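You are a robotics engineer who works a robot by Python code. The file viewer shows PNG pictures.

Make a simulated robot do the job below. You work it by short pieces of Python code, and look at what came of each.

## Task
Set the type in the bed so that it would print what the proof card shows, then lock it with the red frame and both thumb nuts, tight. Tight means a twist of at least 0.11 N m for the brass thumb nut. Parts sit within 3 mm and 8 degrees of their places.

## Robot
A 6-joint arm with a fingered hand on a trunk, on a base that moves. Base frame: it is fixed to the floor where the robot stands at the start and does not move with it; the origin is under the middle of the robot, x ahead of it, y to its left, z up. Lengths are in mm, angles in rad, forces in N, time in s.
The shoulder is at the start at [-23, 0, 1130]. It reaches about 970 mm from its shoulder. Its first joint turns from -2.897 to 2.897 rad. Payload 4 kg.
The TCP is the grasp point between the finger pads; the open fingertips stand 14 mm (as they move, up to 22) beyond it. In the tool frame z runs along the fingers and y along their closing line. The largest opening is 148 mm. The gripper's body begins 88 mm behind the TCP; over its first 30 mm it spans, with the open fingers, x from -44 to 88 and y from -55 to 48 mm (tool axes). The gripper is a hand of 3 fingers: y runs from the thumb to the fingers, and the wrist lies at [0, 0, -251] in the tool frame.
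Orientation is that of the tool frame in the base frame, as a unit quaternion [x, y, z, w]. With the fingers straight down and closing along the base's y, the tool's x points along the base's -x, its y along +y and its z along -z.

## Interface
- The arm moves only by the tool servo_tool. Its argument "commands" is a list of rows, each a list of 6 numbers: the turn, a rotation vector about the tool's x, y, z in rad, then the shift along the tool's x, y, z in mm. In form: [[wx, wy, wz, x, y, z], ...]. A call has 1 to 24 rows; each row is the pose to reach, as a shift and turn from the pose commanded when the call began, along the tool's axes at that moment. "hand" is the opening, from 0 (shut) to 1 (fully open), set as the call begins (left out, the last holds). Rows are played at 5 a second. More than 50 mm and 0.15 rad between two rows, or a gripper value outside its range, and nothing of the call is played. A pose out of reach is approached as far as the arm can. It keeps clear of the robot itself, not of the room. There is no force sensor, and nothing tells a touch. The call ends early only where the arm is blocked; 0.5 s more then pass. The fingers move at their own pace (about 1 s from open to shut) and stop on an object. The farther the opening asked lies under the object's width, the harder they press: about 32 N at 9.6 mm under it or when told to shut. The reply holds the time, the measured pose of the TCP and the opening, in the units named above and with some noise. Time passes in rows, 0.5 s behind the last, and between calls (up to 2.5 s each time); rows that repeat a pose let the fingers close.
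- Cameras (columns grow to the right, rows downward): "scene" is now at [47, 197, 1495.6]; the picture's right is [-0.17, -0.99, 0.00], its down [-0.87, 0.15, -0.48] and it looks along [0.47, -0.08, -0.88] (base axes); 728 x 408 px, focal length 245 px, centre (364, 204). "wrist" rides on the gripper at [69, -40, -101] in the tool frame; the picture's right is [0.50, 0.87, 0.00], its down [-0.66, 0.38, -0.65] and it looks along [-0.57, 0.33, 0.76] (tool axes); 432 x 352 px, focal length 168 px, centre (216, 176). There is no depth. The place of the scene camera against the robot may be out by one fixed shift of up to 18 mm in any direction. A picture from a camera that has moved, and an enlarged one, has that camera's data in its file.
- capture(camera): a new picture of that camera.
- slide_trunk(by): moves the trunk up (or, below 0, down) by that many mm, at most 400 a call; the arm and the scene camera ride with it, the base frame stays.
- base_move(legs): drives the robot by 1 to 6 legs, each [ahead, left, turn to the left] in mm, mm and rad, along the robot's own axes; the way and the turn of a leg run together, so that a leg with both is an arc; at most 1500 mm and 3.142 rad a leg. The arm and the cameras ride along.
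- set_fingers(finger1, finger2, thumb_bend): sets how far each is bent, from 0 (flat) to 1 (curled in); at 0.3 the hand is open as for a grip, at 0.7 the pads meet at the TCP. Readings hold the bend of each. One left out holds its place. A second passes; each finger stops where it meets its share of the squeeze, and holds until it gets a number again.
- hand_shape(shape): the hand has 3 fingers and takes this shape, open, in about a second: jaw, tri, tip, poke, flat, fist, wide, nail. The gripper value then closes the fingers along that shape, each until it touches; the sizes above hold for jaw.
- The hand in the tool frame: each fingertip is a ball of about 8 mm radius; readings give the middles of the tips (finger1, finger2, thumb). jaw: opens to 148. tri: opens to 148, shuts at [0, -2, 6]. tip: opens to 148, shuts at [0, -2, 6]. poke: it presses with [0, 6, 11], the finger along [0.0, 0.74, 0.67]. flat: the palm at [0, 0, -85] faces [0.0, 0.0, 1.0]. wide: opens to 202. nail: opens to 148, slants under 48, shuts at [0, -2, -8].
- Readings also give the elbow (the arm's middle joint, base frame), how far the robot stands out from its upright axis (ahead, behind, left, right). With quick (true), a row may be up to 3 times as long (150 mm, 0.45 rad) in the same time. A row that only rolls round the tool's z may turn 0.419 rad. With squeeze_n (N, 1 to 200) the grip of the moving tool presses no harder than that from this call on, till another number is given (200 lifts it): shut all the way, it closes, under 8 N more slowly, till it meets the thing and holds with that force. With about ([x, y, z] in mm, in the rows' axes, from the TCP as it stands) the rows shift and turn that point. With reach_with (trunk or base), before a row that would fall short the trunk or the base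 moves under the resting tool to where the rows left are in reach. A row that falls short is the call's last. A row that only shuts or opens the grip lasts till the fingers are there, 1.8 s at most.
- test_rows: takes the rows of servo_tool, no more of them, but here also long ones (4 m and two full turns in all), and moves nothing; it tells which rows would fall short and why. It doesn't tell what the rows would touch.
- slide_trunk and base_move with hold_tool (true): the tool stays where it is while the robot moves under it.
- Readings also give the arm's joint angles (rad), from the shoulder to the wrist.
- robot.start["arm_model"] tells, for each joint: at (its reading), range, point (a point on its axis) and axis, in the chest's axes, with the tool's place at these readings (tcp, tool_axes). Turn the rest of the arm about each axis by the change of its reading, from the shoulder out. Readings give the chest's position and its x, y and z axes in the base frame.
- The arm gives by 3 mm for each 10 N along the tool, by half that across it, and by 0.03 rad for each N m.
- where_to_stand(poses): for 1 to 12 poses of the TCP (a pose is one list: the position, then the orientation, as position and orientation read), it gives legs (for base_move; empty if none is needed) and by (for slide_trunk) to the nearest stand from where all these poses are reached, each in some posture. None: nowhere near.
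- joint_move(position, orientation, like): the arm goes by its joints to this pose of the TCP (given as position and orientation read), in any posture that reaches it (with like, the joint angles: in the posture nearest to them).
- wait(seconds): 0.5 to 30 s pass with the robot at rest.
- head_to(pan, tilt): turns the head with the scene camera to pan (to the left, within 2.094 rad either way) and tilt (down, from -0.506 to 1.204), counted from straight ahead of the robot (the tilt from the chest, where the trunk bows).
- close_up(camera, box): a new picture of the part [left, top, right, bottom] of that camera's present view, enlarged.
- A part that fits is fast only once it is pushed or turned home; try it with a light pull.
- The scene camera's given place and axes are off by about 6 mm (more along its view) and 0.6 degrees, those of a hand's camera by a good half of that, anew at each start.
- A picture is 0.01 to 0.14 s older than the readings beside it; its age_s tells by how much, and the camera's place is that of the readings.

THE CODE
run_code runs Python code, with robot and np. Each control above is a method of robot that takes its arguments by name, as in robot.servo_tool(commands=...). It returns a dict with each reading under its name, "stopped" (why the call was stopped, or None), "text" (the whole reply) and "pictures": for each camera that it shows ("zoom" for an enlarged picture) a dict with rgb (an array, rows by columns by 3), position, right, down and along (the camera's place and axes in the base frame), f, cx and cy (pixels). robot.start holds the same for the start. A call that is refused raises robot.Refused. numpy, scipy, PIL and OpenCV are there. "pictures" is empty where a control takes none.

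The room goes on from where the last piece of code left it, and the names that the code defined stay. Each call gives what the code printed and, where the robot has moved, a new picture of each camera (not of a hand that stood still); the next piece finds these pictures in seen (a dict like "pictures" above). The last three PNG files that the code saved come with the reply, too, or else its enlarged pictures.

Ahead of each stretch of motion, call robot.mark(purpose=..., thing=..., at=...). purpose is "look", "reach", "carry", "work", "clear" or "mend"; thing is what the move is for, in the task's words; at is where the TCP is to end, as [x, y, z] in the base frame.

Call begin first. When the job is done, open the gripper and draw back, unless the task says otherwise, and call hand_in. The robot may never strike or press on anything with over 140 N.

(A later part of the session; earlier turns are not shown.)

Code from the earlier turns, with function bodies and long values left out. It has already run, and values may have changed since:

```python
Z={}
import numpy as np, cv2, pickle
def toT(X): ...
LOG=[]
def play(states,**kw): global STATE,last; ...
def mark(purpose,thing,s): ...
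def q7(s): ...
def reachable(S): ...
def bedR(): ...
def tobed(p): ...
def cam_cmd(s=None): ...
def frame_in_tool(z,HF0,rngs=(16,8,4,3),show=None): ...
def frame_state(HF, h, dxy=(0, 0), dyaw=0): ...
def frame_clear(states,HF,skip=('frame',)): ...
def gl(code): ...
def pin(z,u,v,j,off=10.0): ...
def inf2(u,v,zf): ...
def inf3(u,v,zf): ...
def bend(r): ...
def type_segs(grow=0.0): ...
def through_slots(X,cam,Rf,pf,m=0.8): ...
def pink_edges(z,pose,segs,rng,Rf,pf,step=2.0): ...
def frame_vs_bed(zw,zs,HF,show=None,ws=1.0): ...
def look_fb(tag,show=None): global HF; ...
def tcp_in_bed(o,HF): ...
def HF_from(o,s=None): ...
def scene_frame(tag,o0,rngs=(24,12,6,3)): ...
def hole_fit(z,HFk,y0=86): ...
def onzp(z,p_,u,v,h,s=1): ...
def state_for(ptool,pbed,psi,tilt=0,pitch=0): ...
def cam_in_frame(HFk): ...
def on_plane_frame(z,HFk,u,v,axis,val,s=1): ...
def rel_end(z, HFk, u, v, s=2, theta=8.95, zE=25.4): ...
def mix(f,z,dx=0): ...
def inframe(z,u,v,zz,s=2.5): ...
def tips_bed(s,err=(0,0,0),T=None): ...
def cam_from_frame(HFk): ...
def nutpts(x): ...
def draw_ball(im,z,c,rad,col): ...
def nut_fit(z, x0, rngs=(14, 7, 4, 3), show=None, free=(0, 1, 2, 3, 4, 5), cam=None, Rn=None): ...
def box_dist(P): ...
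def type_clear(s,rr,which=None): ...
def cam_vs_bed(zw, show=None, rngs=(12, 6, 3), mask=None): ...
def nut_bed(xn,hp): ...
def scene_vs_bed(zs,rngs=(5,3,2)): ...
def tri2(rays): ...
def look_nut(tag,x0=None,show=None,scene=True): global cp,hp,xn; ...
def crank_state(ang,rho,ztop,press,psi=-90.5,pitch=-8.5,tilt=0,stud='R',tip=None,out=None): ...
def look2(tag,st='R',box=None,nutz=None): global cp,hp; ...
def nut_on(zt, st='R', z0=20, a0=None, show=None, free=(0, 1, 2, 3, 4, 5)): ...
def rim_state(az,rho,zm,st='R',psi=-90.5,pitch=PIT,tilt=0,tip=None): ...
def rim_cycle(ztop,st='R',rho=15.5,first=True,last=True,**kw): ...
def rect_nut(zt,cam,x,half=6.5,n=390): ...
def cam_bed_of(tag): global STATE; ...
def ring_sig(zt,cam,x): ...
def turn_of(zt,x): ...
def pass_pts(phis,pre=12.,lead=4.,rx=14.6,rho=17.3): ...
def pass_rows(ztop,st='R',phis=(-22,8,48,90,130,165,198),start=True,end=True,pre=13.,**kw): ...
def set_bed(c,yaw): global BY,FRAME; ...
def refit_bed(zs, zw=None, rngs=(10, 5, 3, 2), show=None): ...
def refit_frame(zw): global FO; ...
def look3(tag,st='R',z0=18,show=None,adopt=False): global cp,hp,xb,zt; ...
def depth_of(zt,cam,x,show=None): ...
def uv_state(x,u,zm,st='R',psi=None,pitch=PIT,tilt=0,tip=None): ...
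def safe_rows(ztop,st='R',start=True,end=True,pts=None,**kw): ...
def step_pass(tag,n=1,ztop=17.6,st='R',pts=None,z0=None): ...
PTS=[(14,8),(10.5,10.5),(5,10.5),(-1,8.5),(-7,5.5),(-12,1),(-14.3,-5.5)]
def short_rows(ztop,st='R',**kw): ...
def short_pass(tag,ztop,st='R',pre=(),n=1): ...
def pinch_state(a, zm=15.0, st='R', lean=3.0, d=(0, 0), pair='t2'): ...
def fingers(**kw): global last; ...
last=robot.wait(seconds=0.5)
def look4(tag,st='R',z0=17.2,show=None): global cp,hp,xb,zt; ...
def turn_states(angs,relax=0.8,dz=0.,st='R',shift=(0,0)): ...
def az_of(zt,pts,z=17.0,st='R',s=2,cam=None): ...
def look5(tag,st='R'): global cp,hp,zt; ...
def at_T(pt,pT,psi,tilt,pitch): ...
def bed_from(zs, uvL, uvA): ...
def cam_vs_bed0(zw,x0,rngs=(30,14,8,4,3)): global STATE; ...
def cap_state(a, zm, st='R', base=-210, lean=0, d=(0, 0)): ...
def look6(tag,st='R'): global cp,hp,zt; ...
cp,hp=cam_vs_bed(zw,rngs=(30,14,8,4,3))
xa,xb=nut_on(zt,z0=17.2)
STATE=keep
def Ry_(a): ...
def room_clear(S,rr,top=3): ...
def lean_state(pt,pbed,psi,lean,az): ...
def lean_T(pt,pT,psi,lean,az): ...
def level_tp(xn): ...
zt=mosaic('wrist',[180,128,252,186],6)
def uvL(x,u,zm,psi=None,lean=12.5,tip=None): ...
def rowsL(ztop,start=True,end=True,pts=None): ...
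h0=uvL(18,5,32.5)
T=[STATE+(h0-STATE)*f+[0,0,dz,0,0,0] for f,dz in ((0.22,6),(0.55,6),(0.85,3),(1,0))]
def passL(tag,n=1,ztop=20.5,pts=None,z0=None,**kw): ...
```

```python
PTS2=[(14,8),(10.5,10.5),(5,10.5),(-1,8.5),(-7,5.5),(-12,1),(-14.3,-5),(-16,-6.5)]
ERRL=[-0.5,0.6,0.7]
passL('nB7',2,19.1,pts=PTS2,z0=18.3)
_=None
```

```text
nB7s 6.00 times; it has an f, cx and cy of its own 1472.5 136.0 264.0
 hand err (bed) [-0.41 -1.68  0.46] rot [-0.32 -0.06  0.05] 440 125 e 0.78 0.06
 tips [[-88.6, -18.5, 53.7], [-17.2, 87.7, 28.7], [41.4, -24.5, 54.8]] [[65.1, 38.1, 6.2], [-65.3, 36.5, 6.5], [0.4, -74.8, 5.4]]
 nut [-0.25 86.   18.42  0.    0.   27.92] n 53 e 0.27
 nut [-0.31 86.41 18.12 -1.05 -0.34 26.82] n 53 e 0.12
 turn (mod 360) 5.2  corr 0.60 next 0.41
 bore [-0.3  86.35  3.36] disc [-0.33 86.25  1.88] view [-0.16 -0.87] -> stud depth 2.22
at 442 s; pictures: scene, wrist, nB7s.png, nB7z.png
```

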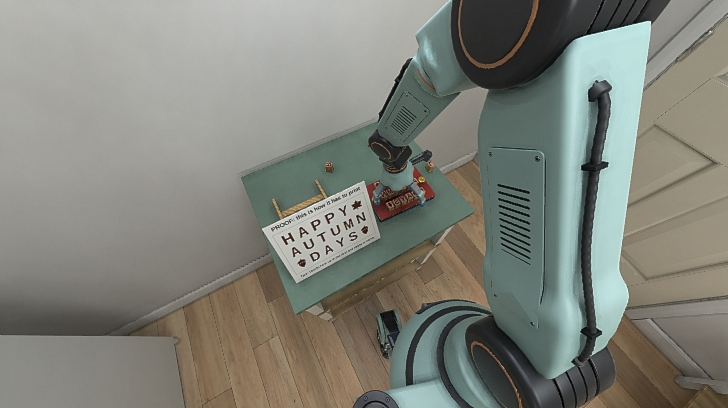

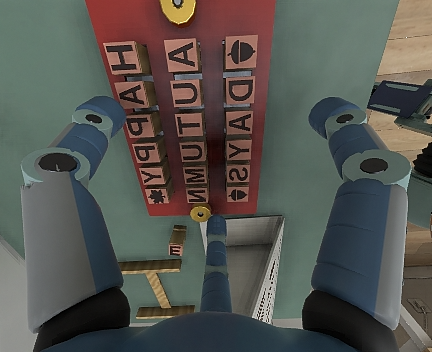

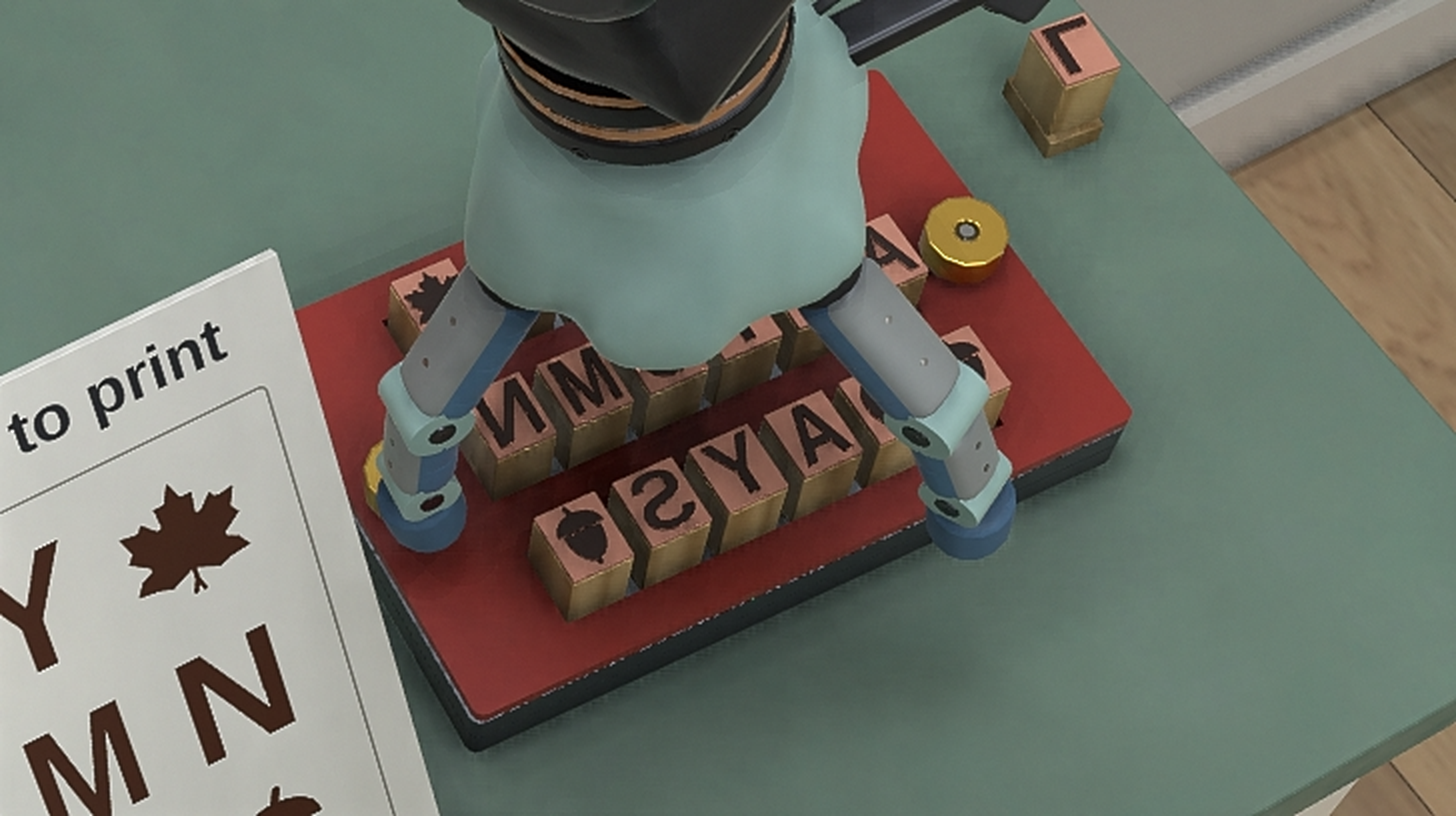

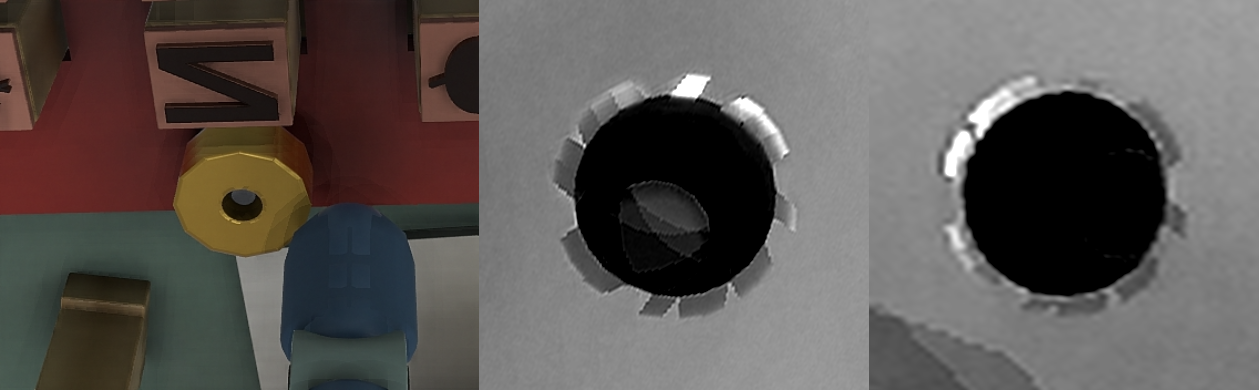

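```python
ERRL=[-0.5,0.2,0.6]
passL('nB8',4,18.5,z0=17.2)
```

```text
nB8s 6.00 times; it has an f, cx and cy of its own 1472.5 136.0 264.0
 hand err (bed) [-0.11  0.21  1.28] rot [-0.32 -0.07  0.07] 438 125 e 0.75 0.06
 tips [[-88.3, -16.2, 53.1], [-18.7, 89.4, 29.5], [41.7, -22.2, 54.3]] [[65.1, 38.1, 6.2], [-63.6, 37.5, 5.4], [0.4, -74.8, 5.4]]
 nut [-0.25 86.   17.45  0.    0.    6.01] n 61 e 0.27
 nut [-0.32 85.8  17.86 -1.28  0.3   6.2 ] n 61 e 0.17
 turn (mod 360) 355.8  corr 0.67 next 0.41
 bore [-0.35 85.75  3.33] disc [-0.28 86.1   1.99] view [-0.16 -0.85] -> stud depth 1.45
at 452 s; pictures: scene, wrist, nB8s.png, nB8z.png
```

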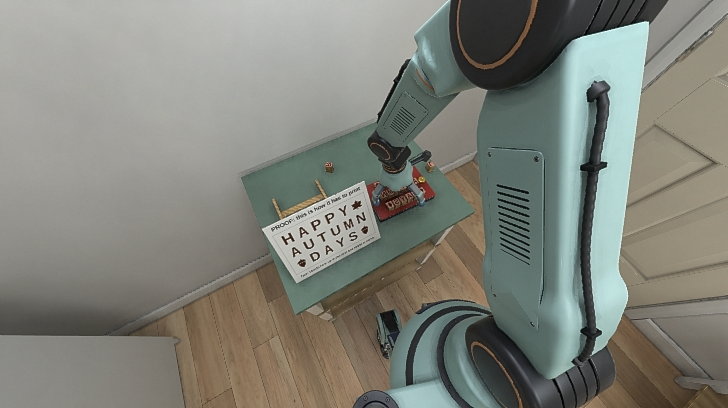

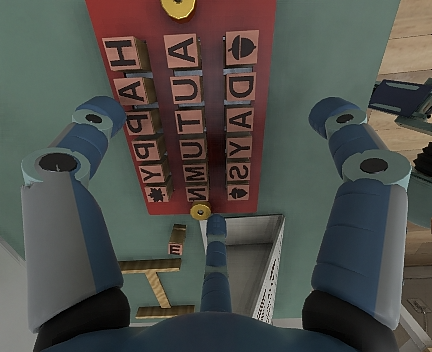

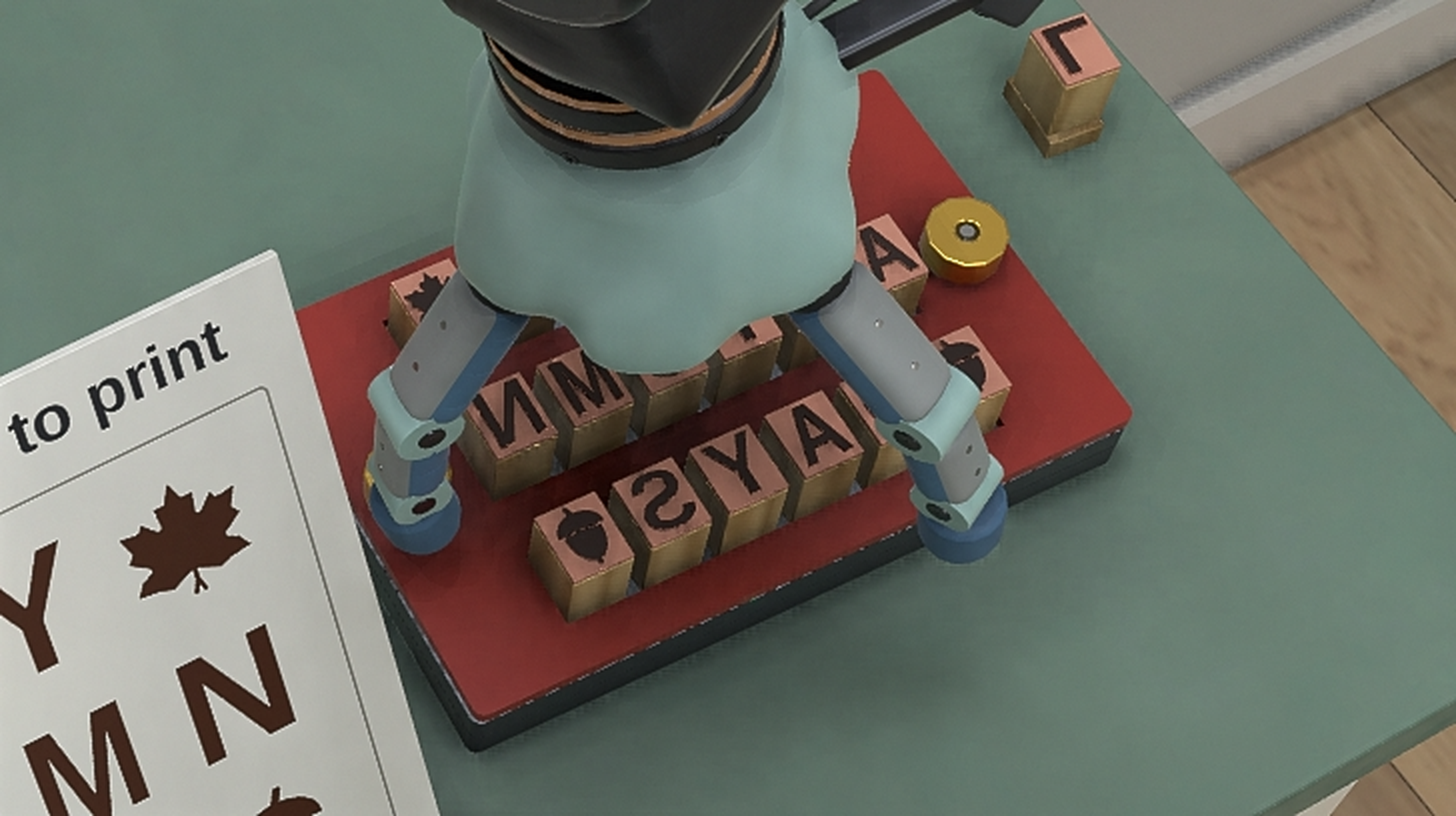

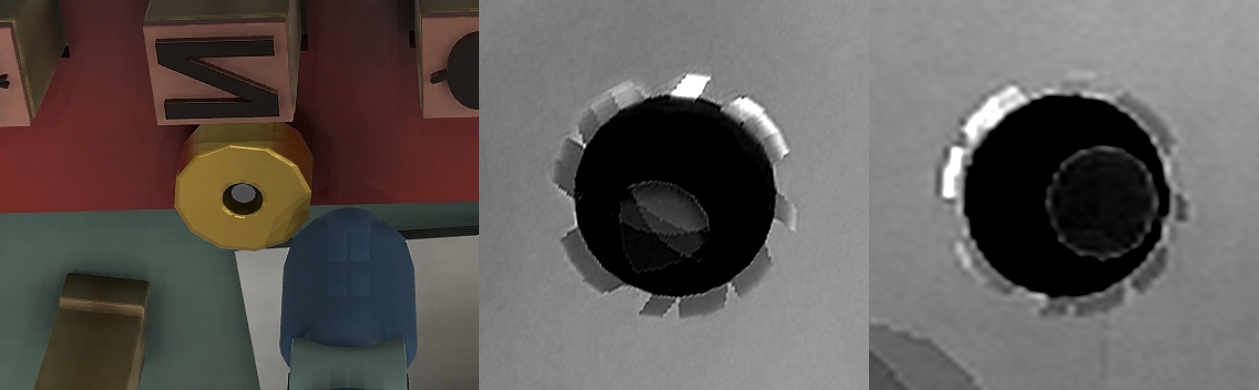

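```python
ZM=14.6
def rowsL(ztop,start=True,end=True,pts=None):
    zm=max(ZM,ztop-4.5); zh=ztop+12.5; S=[]
    if start: S+=[uvL(20.5,6,zm+2.5)]
    S+=[uvL(x,u,zm) for x,u in (pts or PTS)]
    if end: S+=[uvL(-20,-7,zm+5.5),uvL(-10,-3,zh),uvL(18,4,zh)]
    return S
ERRL=[-0.4,0.6,0.6]
passL('nB9',2,17.6,pts=PTS2,z0=17.0)
```

```text
nB9s 6.00 times; it has an f, cx and cy of its own 1472.5 136.0 264.0
 hand err (bed) [-0.4  -0.68  0.49] rot [-0.32 -0.08  0.06] 432 147 e 0.74 0.07
 tips [[-88.7, -17.5, 53.3], [-17.7, 88.5, 28.8], [41.3, -23.5, 54.5]] [[65.1, 38.1, 6.2], [-64.8, 36.7, 6.1], [0.4, -74.8, 5.4]]
 nut [-0.25 86.   16.83  0.    0.   24.27] n 51 e 0.35
 nut [-0.35 85.94 17.11 -1.44 -0.13 23.68] n 52 e 0.19
 turn (mod 360) 218.3  corr 0.64 next 0.37
 bore [-0.35 85.86  3.34] disc [-0.3  86.09  2.01] view [-0.16 -0.85] -> stud depth 0.83
at 457 s; pictures: scene, wrist, nB9s.png, nB9z.png
```

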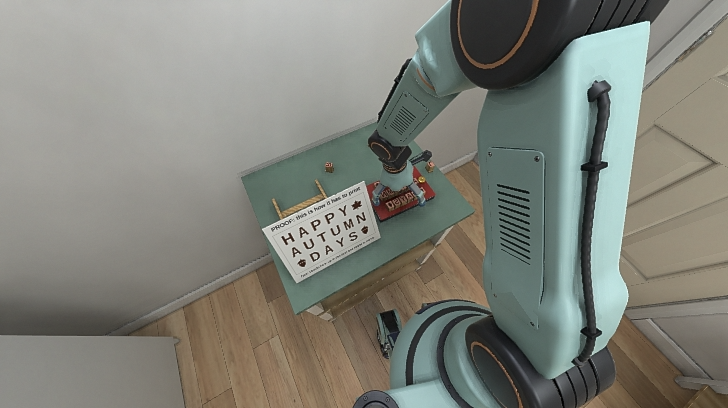

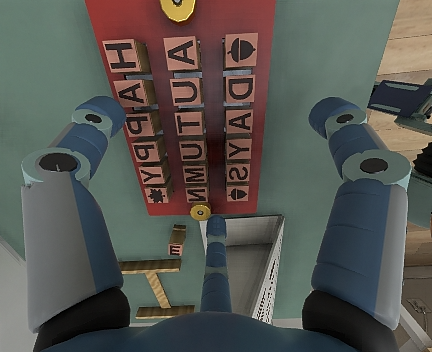

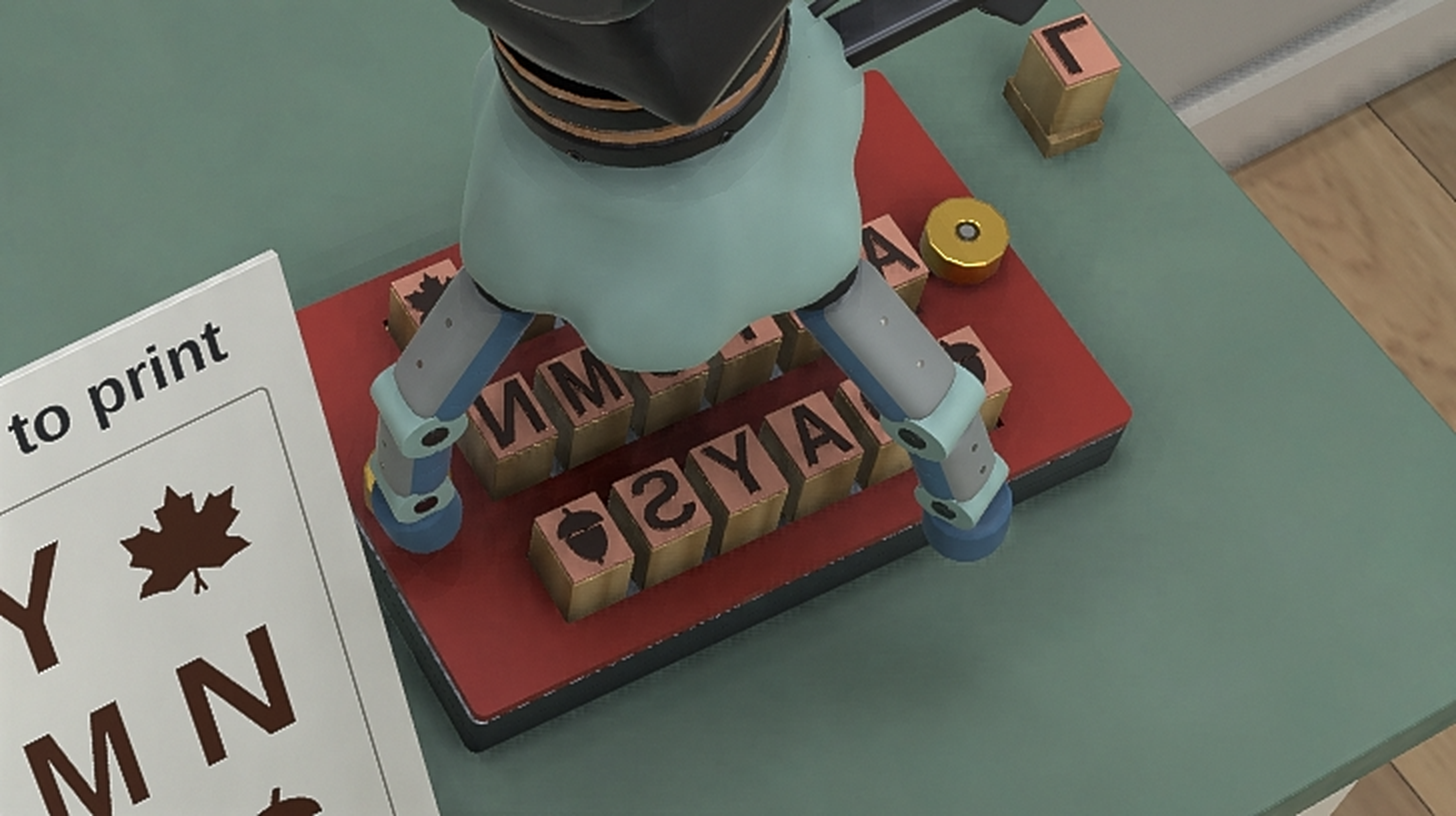

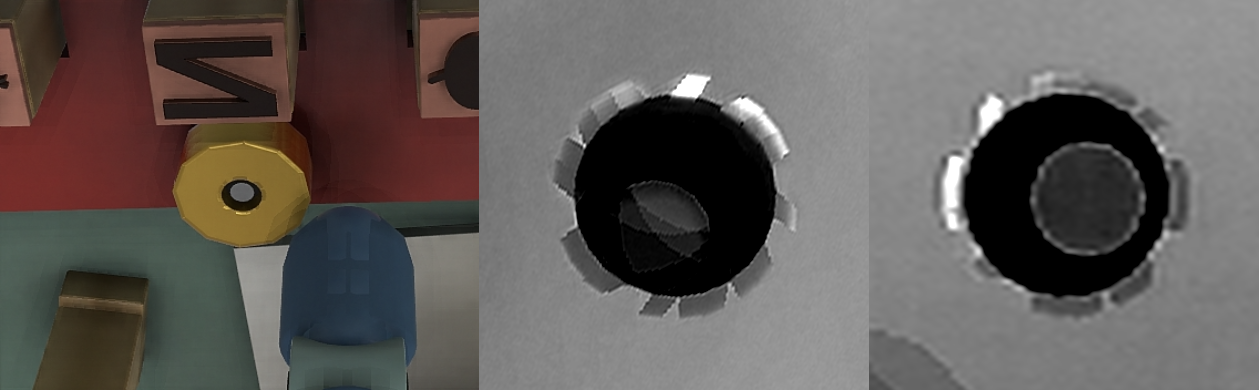

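```python
ZM=14.3
passL('nB10',2,17.0,pts=PTS2,z0=16.4)
```

```text
nB10s 6.00 times; it has an f, cx and cy of its own 1472.5 136.0 264.0
 hand err (bed) [-1.74  0.22  0.6 ] rot [-0.32 -0.06  0.09] 427 142 e 0.76 0.06
 tips [[-90.0, -16.7, 52.8], [-19.1, 89.4, 28.3], [40.0, -22.6, 54.0]] [[65.1, 38.1, 6.2], [-64.8, 36.7, 6.1], [0.4, -74.8, 5.4]]
 nut [-0.25 86.   16.33  0.    0.   21.77] n 51 e 0.27
 nut [-0.37 85.77 16.78 -1.46  0.11 21.3 ] n 51 e 0.19
 turn (mod 360) 40.7  corr 0.72 next 0.39
 bore [-0.39 85.7   3.34] disc [-0.3  86.08  2.  ] view [-0.17 -0.85] -> stud depth 0.32
at 462 s; pictures: scene, wrist, nB10s.png, nB10z.png
```

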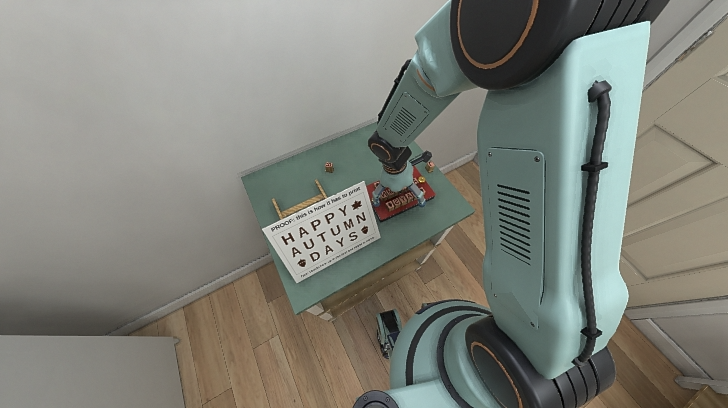

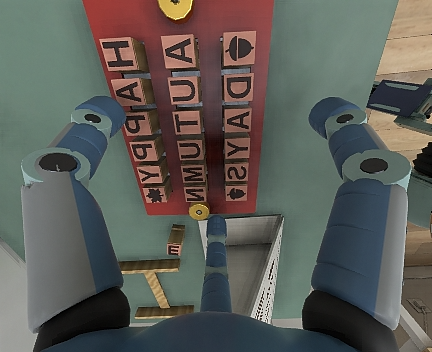

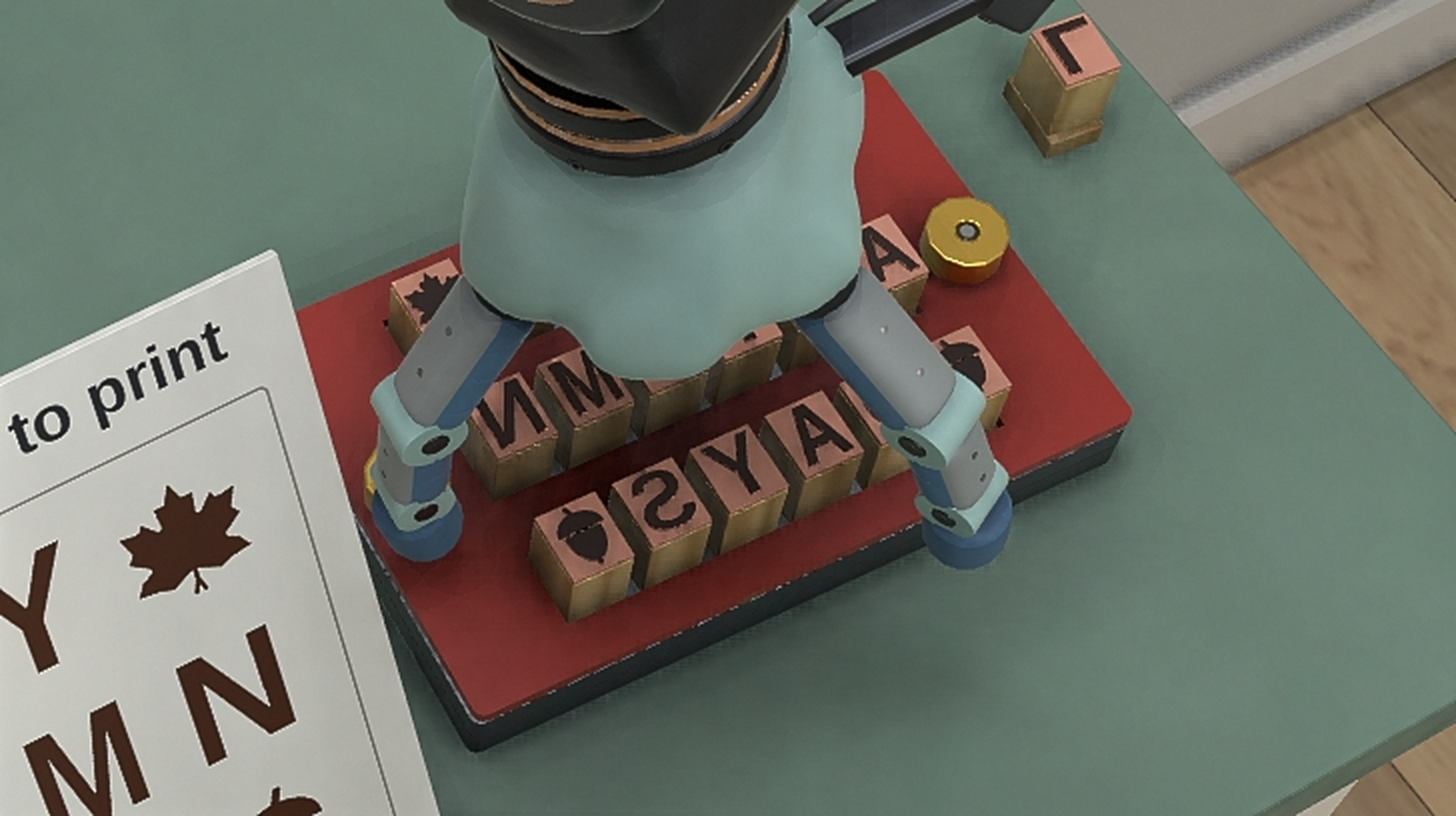

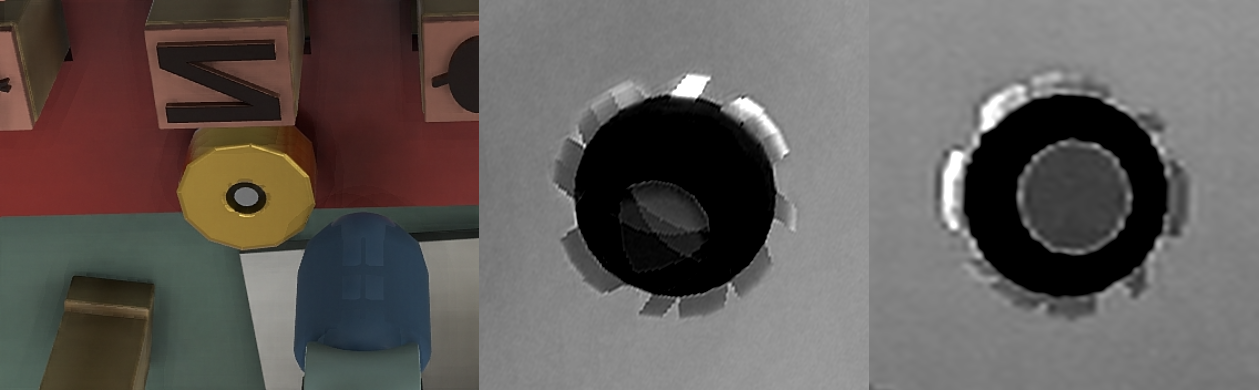

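```python
ZM=14.3
passL('nB11',1,16.5,pts=PTS2,z0=16.2)
```

```text
nB11s 6.00 times; it has an f, cx and cy of its own 1472.5 136.0 264.0
 hand err (bed) [-0.23  1.61  1.75] rot [-0.33 -0.07  0.11] 438 126 e 0.75 0.08
 tips [[-88.5, -15.3, 53.9], [-17.6, 90.8, 29.4], [41.5, -21.1, 55.1]] [[65.1, 38.1, 6.2], [-64.8, 36.7, 6.1], [0.4, -74.8, 5.4]]
 nut [-0.25 86.   16.04  0.    0.   10.69] n 54 e 0.28
 nut [-0.38 85.72 16.56 -1.36  0.1  10.75] n 54 e 0.19
 turn (mod 360) 141.3  corr 0.69 next 0.35
 bore [-0.39 85.65  3.34] disc [-0.31 86.08  1.99] view [-0.16 -0.83] -> stud depth 0.04
at 465 s; pictures: scene, wrist, nB11s.png, nB11z.png
```

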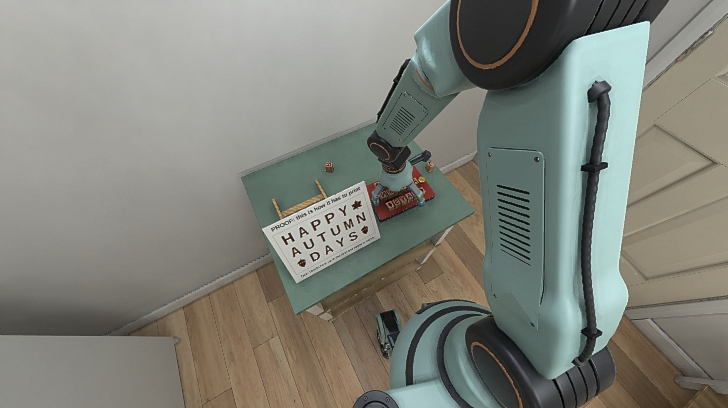

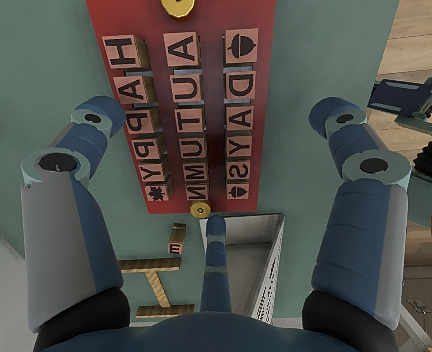

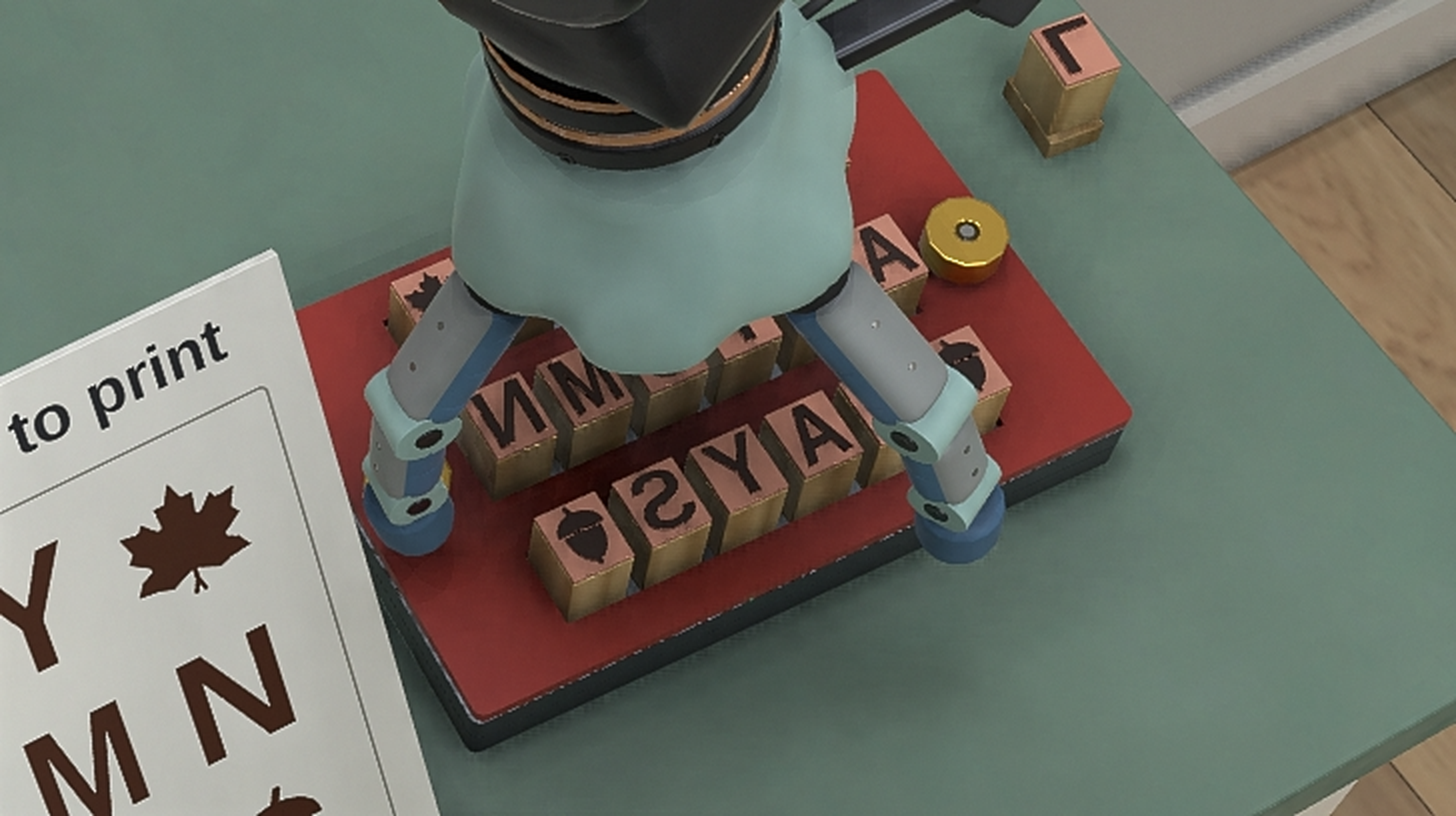

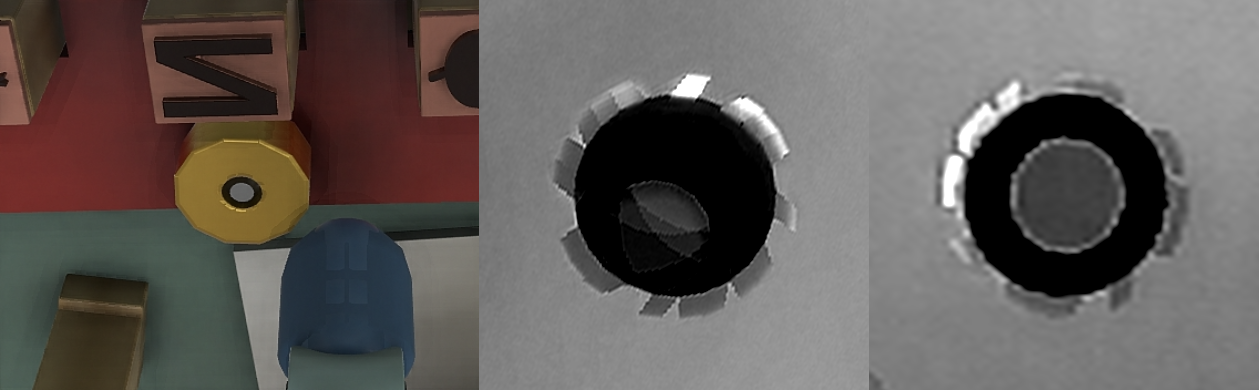

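```python
for lean in (2,3,4,5):
    for a in (8,0,-10,-20,-28,-36):
        s=cap_state(a,24.2,'L',-30,lean); s2=cap_state(a,36,'L',-30,lean)
        print(lean,a,round(q7(s),1),room_clear([s],(12.5,)*3,1),room_clear([s2],(12.5,)*3,1),np.round(type_clear(s,(12.5,)*3)[0],1))
for a in (15,0,-15):
    s=cap_state(a,24.2,'R',-210,0); print('R',a,np.round(type_clear(s,(12.5,)*3)[0],1))
for s,r in LOG[168:174]: print(np.round(s,1),r['fingertips'],r['clock'])
```

```text
2 8 -161.3 [(2.7, 'card', 0, 23)] [(-0.4, 'card', 0, 23)] [ 1.3 23.6  5.7]
2 0 -153.3 [(4.9, 'card', 0, 23)] [(1.2, 'card', 0, 23)] [ 3.9 23.7  4. ]
2 -10 -143.3 [(6.6, 'card', 0, 22)] [(4.2, 'card', 0, 23)] [ 6.2 23.5  1.3]
2 -20 -133.3 [(3.4, 'card', 0, 22)] [(3.3, 'card', 0, 22)] [ 8.5 23.  -0.8]
2 -28 -125.3 [(1.7, 'card', 0, 22)] [(1.2, 'card', 0, 22)] [10.3 22.2 -1.7]
2 -36 -117.3 [(1.0, 'card', 0, 22)] [(-0.4, 'card', 0, 22)] [12.1 21.2 -2.1]
3 8 -161.9 [(4.1, 'card', 0, 23)] [(1.2, 'card', 0, 23)] [ 1.1 23.6  5.7]
3 0 -153.9 [(6.1, 'card', 0, 23)] [(2.7, 'card', 0, 23)] [ 3.7 23.7  3.8]
3 -10 -143.9 [(8.4, 'card', 0, 22)] [(5.5, 'card', 0, 23)] [ 6.2 23.5  1. ]
3 -20 -133.9 [(5.2, 'card', 0, 22)] [(5.1, 'card', 0, 22)] [ 8.5 22.9 -1.2]
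3 -28 -125.9 [(3.5, 'card', 0, 22)] [(3.0, 'card', 0, 22)] [10.3 22.2 -2.1]
3 -36 -117.9 [(2.7, 'card', 0, 22)] [(1.5, 'card', 0, 22)] [12.1 21.2 -2.5]
4 8 -162.5 [(5.5, 'card', 0, 23)] [(2.9, 'card', 0, 23)] [ 0.9 23.6  5.7]
4 0 -154.5 [(7.4, 'card', 0, 23)] [(4.2, 'card', 0, 23)] [ 3.5 23.7  3.5]
4 -10 -144.5 [(10.2, 'card', 0, 22)] [(6.9, 'card', 0, 23)] [ 6.2 23.5  0.7]
4 -20 -134.5 [(7.1, 'card', 0, 22)] [(7.0, 'card', 0, 22)] [ 8.5 22.9 -1.5]
4 -28 -126.5 [(5.3, 'card', 0, 22)] [(4.9, 'card', 0, 22)] [10.3 22.2 -2.4]
4 -36 -118.5 [(4.4, 'card', 0, 22)] [(3.3, 'card', 0, 22)] [12.1 21.2 -2.8]
5 8 -163.0 [(7.0, 'card', 0, 23)] [(4.6, 'card', 0, 23)] [ 0.7 23.6  5.7]
5 0 -155.0 [(8.7, 'card', 0, 23)] [(5.8, 'card', 0, 23)] [ 3.4 23.7  3.3]
5 -10 -145.0 [(11.8, 'card', 0, 23)] [(8.4, 'card', 0, 23)] [ 6.  23.5  0.5]
5 -20 -135.0 [(8.9, 'card', 0, 22)] [(8.9, 'card', 0, 22)] [ 8.5 22.9 -1.8]
5 -28 -127.0 [(7.1, 'card', 0, 22)] [(6.7, 'card', 0, 22)] [10.4 22.2 -2.7]
5 -36 -119.0 [(6.1, 'card', 0, 22)] [(5.1, 'card', 0, 22)] [12.2 21.2 -3.1]
R 15 [-0.2 24.   8. ]
R 0 [ 4.3 24.5  4.7]
R -15 [ 7.9 24.   1.3]
[ 413.7 -208.9  838.5 -182.8    2.6   -1.5] [[95.1, 55.3, -12.1], [-12.9, 3.1, 9.8], [0.1, -12.5, 5.1]] 405.6
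[ 405.  -204.2  871.  -189.1    1.3   -0.8] [[95.1, 55.3, -12.1], [-12.5, -6.2, 10.5], [-0.4, -1.8, 1.1]] 407.1
[ 401.9 -203.2  868.2 -195.5    0.     0. ] [[52.1, 30.1, 6.3], [-10.6, 5.6, 6.1], [0.3, -12.3, 5.8]] 408.6
[ 402.6 -202.4  841.2 -195.5    0.     0. ] [[11.3, 4.8, 5.3], [-9.8, 5.5, 4.0], [0.4, -12.7, 5.3]] 411.3
[ 402.6 -202.4  836.2 -225.5    0.     0. ] [[11.9, 4.8, 6.0], [-9.2, 8.4, 5.6], [-0.2, -11.0, 4.6]] 413.0
[ 402.6 -202.4  870.2 -225.5    0.     0. ] [[10.9, 6.1, 5.7], [-10.6, 5.5, 5.5], [-0.9, -12.7, 5.6]] 414.4
at 465 s; pictures: none, as the robot has not moved
```

```python
def shortL(ztop,first=True):
    zm=14.3; zh=ztop+12.5
    P=([(14,17,zh-4)] if first else [])+[(6,20,zm+2),(2.5,10,zm),(-4,7,zm),(-10.5,2.5,zm),(-14.3,-5,zm),(-16,-6.5,zm),(-20,-7,zm+5.5),(-10,-1,zh),(13,13,zh)]
    return [uvL(*p) for p in P]
S=shortL(16.3); print([room_clear([s],(75,)*3,1)[0][0] for s in S],[np.round(type_clear(s,(75,)*3)[0].min(),1) for s in S])
mark('work','second brass thumb nut',S[-1]); play(S)
look3('nB12','L',z0=16.2); depth_of(zt,(bedR().T@cp[0],tobed(cp[1])),xb)
```

```text
[26.4, 25.8, 33.0, 34.3, 36.0, 42.2, 43.3, 44.9, 44.3, 28.8] [np.float64(13.5), np.float64(5.6), np.float64(5.2), np.float64(9.4), np.float64(6.0), np.float64(4.1), np.float64(3.5), np.float64(7.3), np.float64(10.6), np.float64(17.5)]
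nB12s 6.00 times; it has an f, cx and cy of its own 1472.5 136.0 264.0
 hand err (bed) [-3.19  0.01  0.27] rot [-0.38 -0.09  0.05] 438 138 e 0.77 0.07
 tips [[-86.5, -7.8, 52.2], [-16.7, 97.5, 27.7], [43.5, -13.8, 53.4]] [[65.1, 38.1, 6.2], [-63.6, 37.4, 6.2], [0.4, -74.8, 5.4]]
 nut [-0.25 86.   15.98  0.    0.   26.94] n 55 e 0.41
 nut [-0.36 85.83 16.41 -1.51  0.04 26.84] n 55 e 0.17
 turn (mod 360) 215.2  corr 0.62 next 0.43
 bore [-0.38 85.7   3.36] disc [-0.3  86.08  1.99] view [-0.15 -0.79] -> stud depth -0.07
at 468 s; pictures: scene, wrist, nB12s.png, nB12z.png
```

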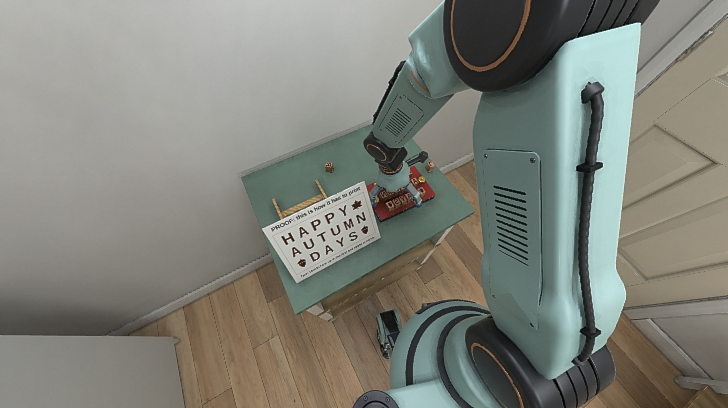

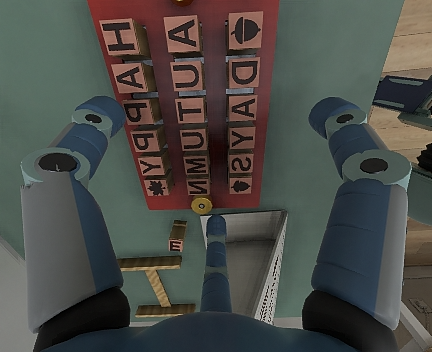

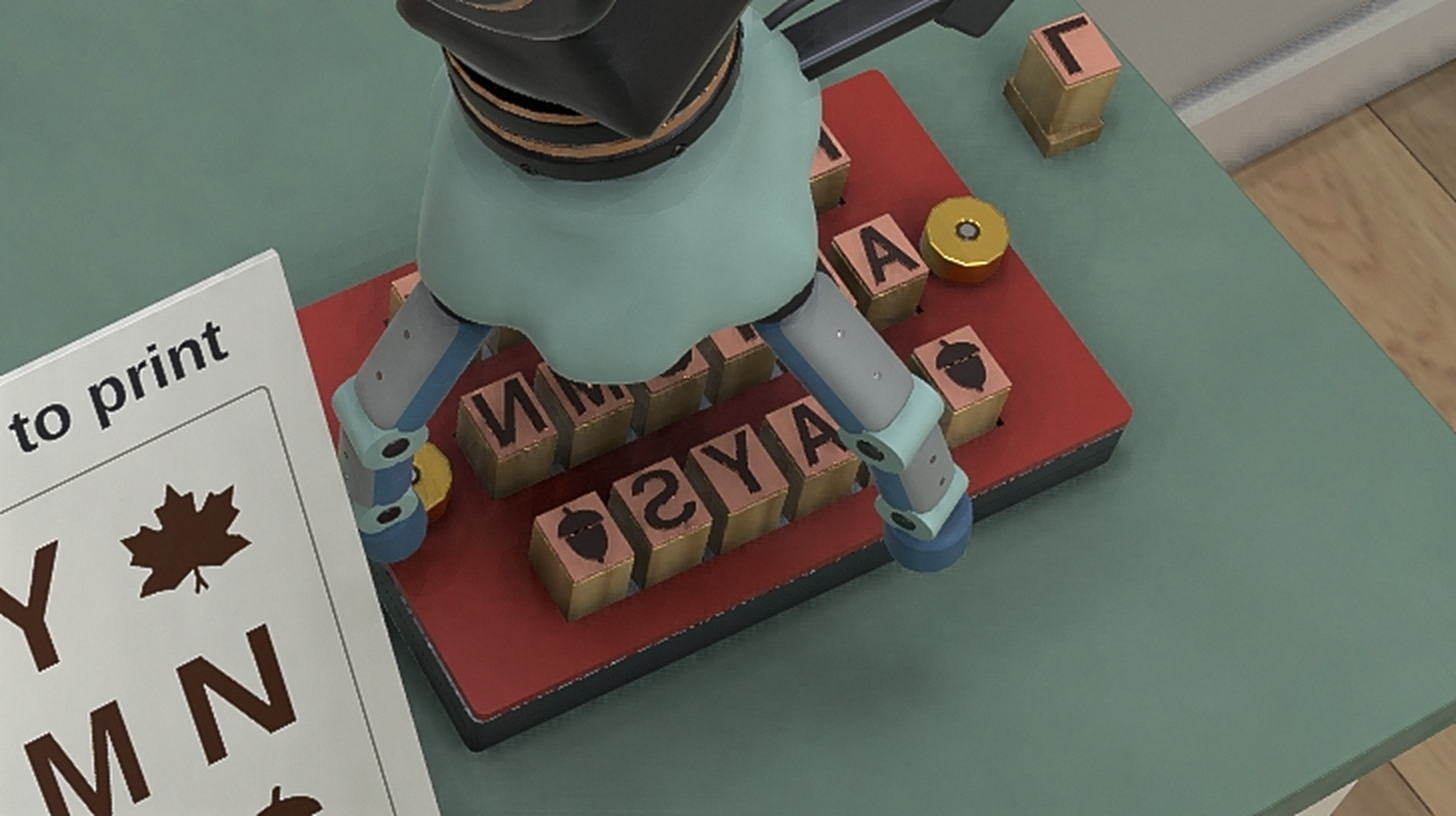

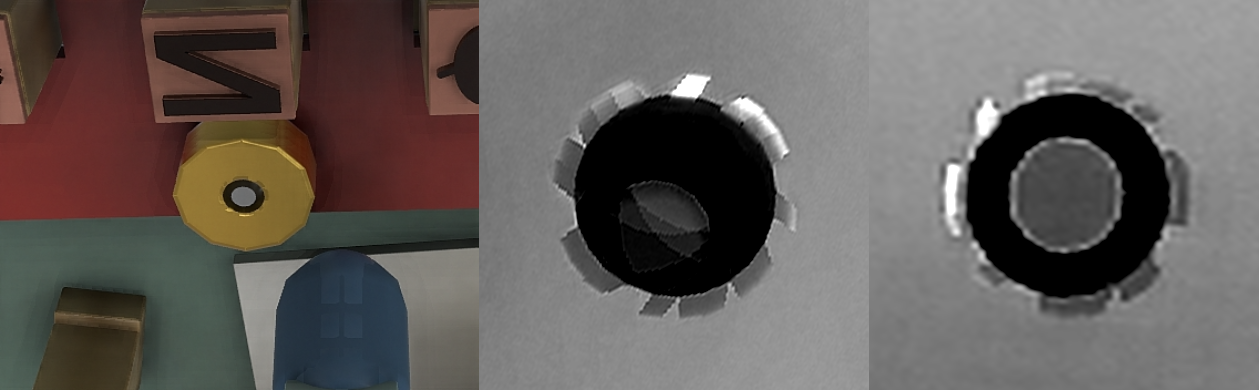

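```python
A0=7
hov=cap_state(A0,35,'L',-30,6)+np.r_[toT(bedR()@np.array([0.9,0.3,0])),0,0,0]
midp=cap_state(3,44,'L',-30,-2,d=(-3,-30))
T1=[STATE+(midp-STATE)*f+[0,0,dz,0,0,0] for f,dz in ((0.25,5),(0.65,4),(1,0))]
T2=[midp+(hov-midp)*f+[0,0,dz,0,0,0] for f,dz in ((0.15,1),(0.4,3),(0.7,4),(0.92,3),(1,0))]
print(np.round(STATE,1))
for s in T1+T2: print(np.round(s,1),[room_clear([s],(r,r,r),1)[0][0] for r in (75,50,30,12.5)],[round(float(type_clear(s,(r,r,r))[0].min()),1) for r in (75,50,30,12.5)])
print(reachable(T1+T2))
```

```text
[393.5 -89.1 869.5 -35.1  10.8   6.2]
[397.  -82.1 874.4 -33.8   8.6   4.9] [23.1, 25.6, 28.0, 28.0] [20.7, 13.6, 9.0, 12.0]
[402.8 -70.9 873.3 -31.8   4.9   2.8] [18.6, 20.5, 22.6, 23.7] [17.9, 15.5, 12.4, 11.7]
[407.8 -61.1 869.2 -30.1   1.8   0.9] [16.3, 18.0, 19.8, 20.3] [14.3, 9.7, 9.5, 8.7]
[408.6 -56.7 868.9 -29.5   0.7   0.4] [14.2, 15.8, 17.5, 18.0] [14.1, 8.9, 8.8, 8.6]
[410.  -49.4 868.6 -28.5  -1.1  -0.4] [11.1, 12.5, 14.0, 14.2] [12.0, 7.6, 8.0, 8.2]
[411.6 -40.6 866.9 -27.3  -3.3  -1.4] [9.3, 9.9, 9.9, 9.9] [8.0, 4.6, 5.9, 6.5]
[412.8 -34.2 863.9 -26.4  -4.9  -2.1] [7.1, 7.1, 7.1, 7.1] [3.9, 0.8, 3.0, 6.4]
[413.2 -31.8 860.2 -26.1  -5.5  -2.3] [6.6, 6.6, 6.6, 6.6] [1.1, -3.3, -0.1, 5.6]
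every row is in reach
at 468 s; pictures: scene, wrist
```

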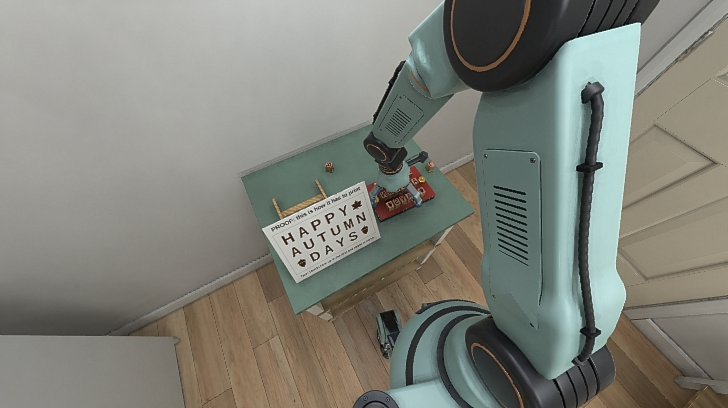

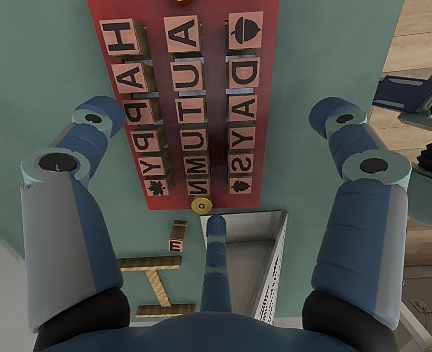

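```python
mark('reach','second brass thumb nut',hov)
play(T1); play(T2,hand=0.045,squeeze_n=32)
look6('nB13','L')
xa,xb=nut_on(Z['nB13z'],'L',z0=16.2); turn_of(Z['nB13z'],xb)
```

```text
nB13s 6.00 times; it has an f, cx and cy of its own 1472.5 136.0 276.0
 arm gives [ 1.9 -1.3  1.7]
 hand err (bed) [-2.11  0.81 -1.27] rot [-0.07  0.21  0.22] 206 62 e 1.07 0.10
 tips [[-26.7, -21.0, 32.5], [-2.9, 29.3, 37.9], [38.9, -16.9, 32.5]] [(34.2, 6.5), (30.1, 6.2), (41.7, 6.7)]
 nut [-0.25 86.   15.91  0.    0.   27.23] n 30 e 0.30
 nut [-0.74 86.57 14.85  2.37 -2.41 22.  ] n 33 e 0.52
 turn (mod 360) 160.0  corr 0.10 next 0.03
at 471 s; pictures: scene, wrist, nB13s.png, nB13z.png
```

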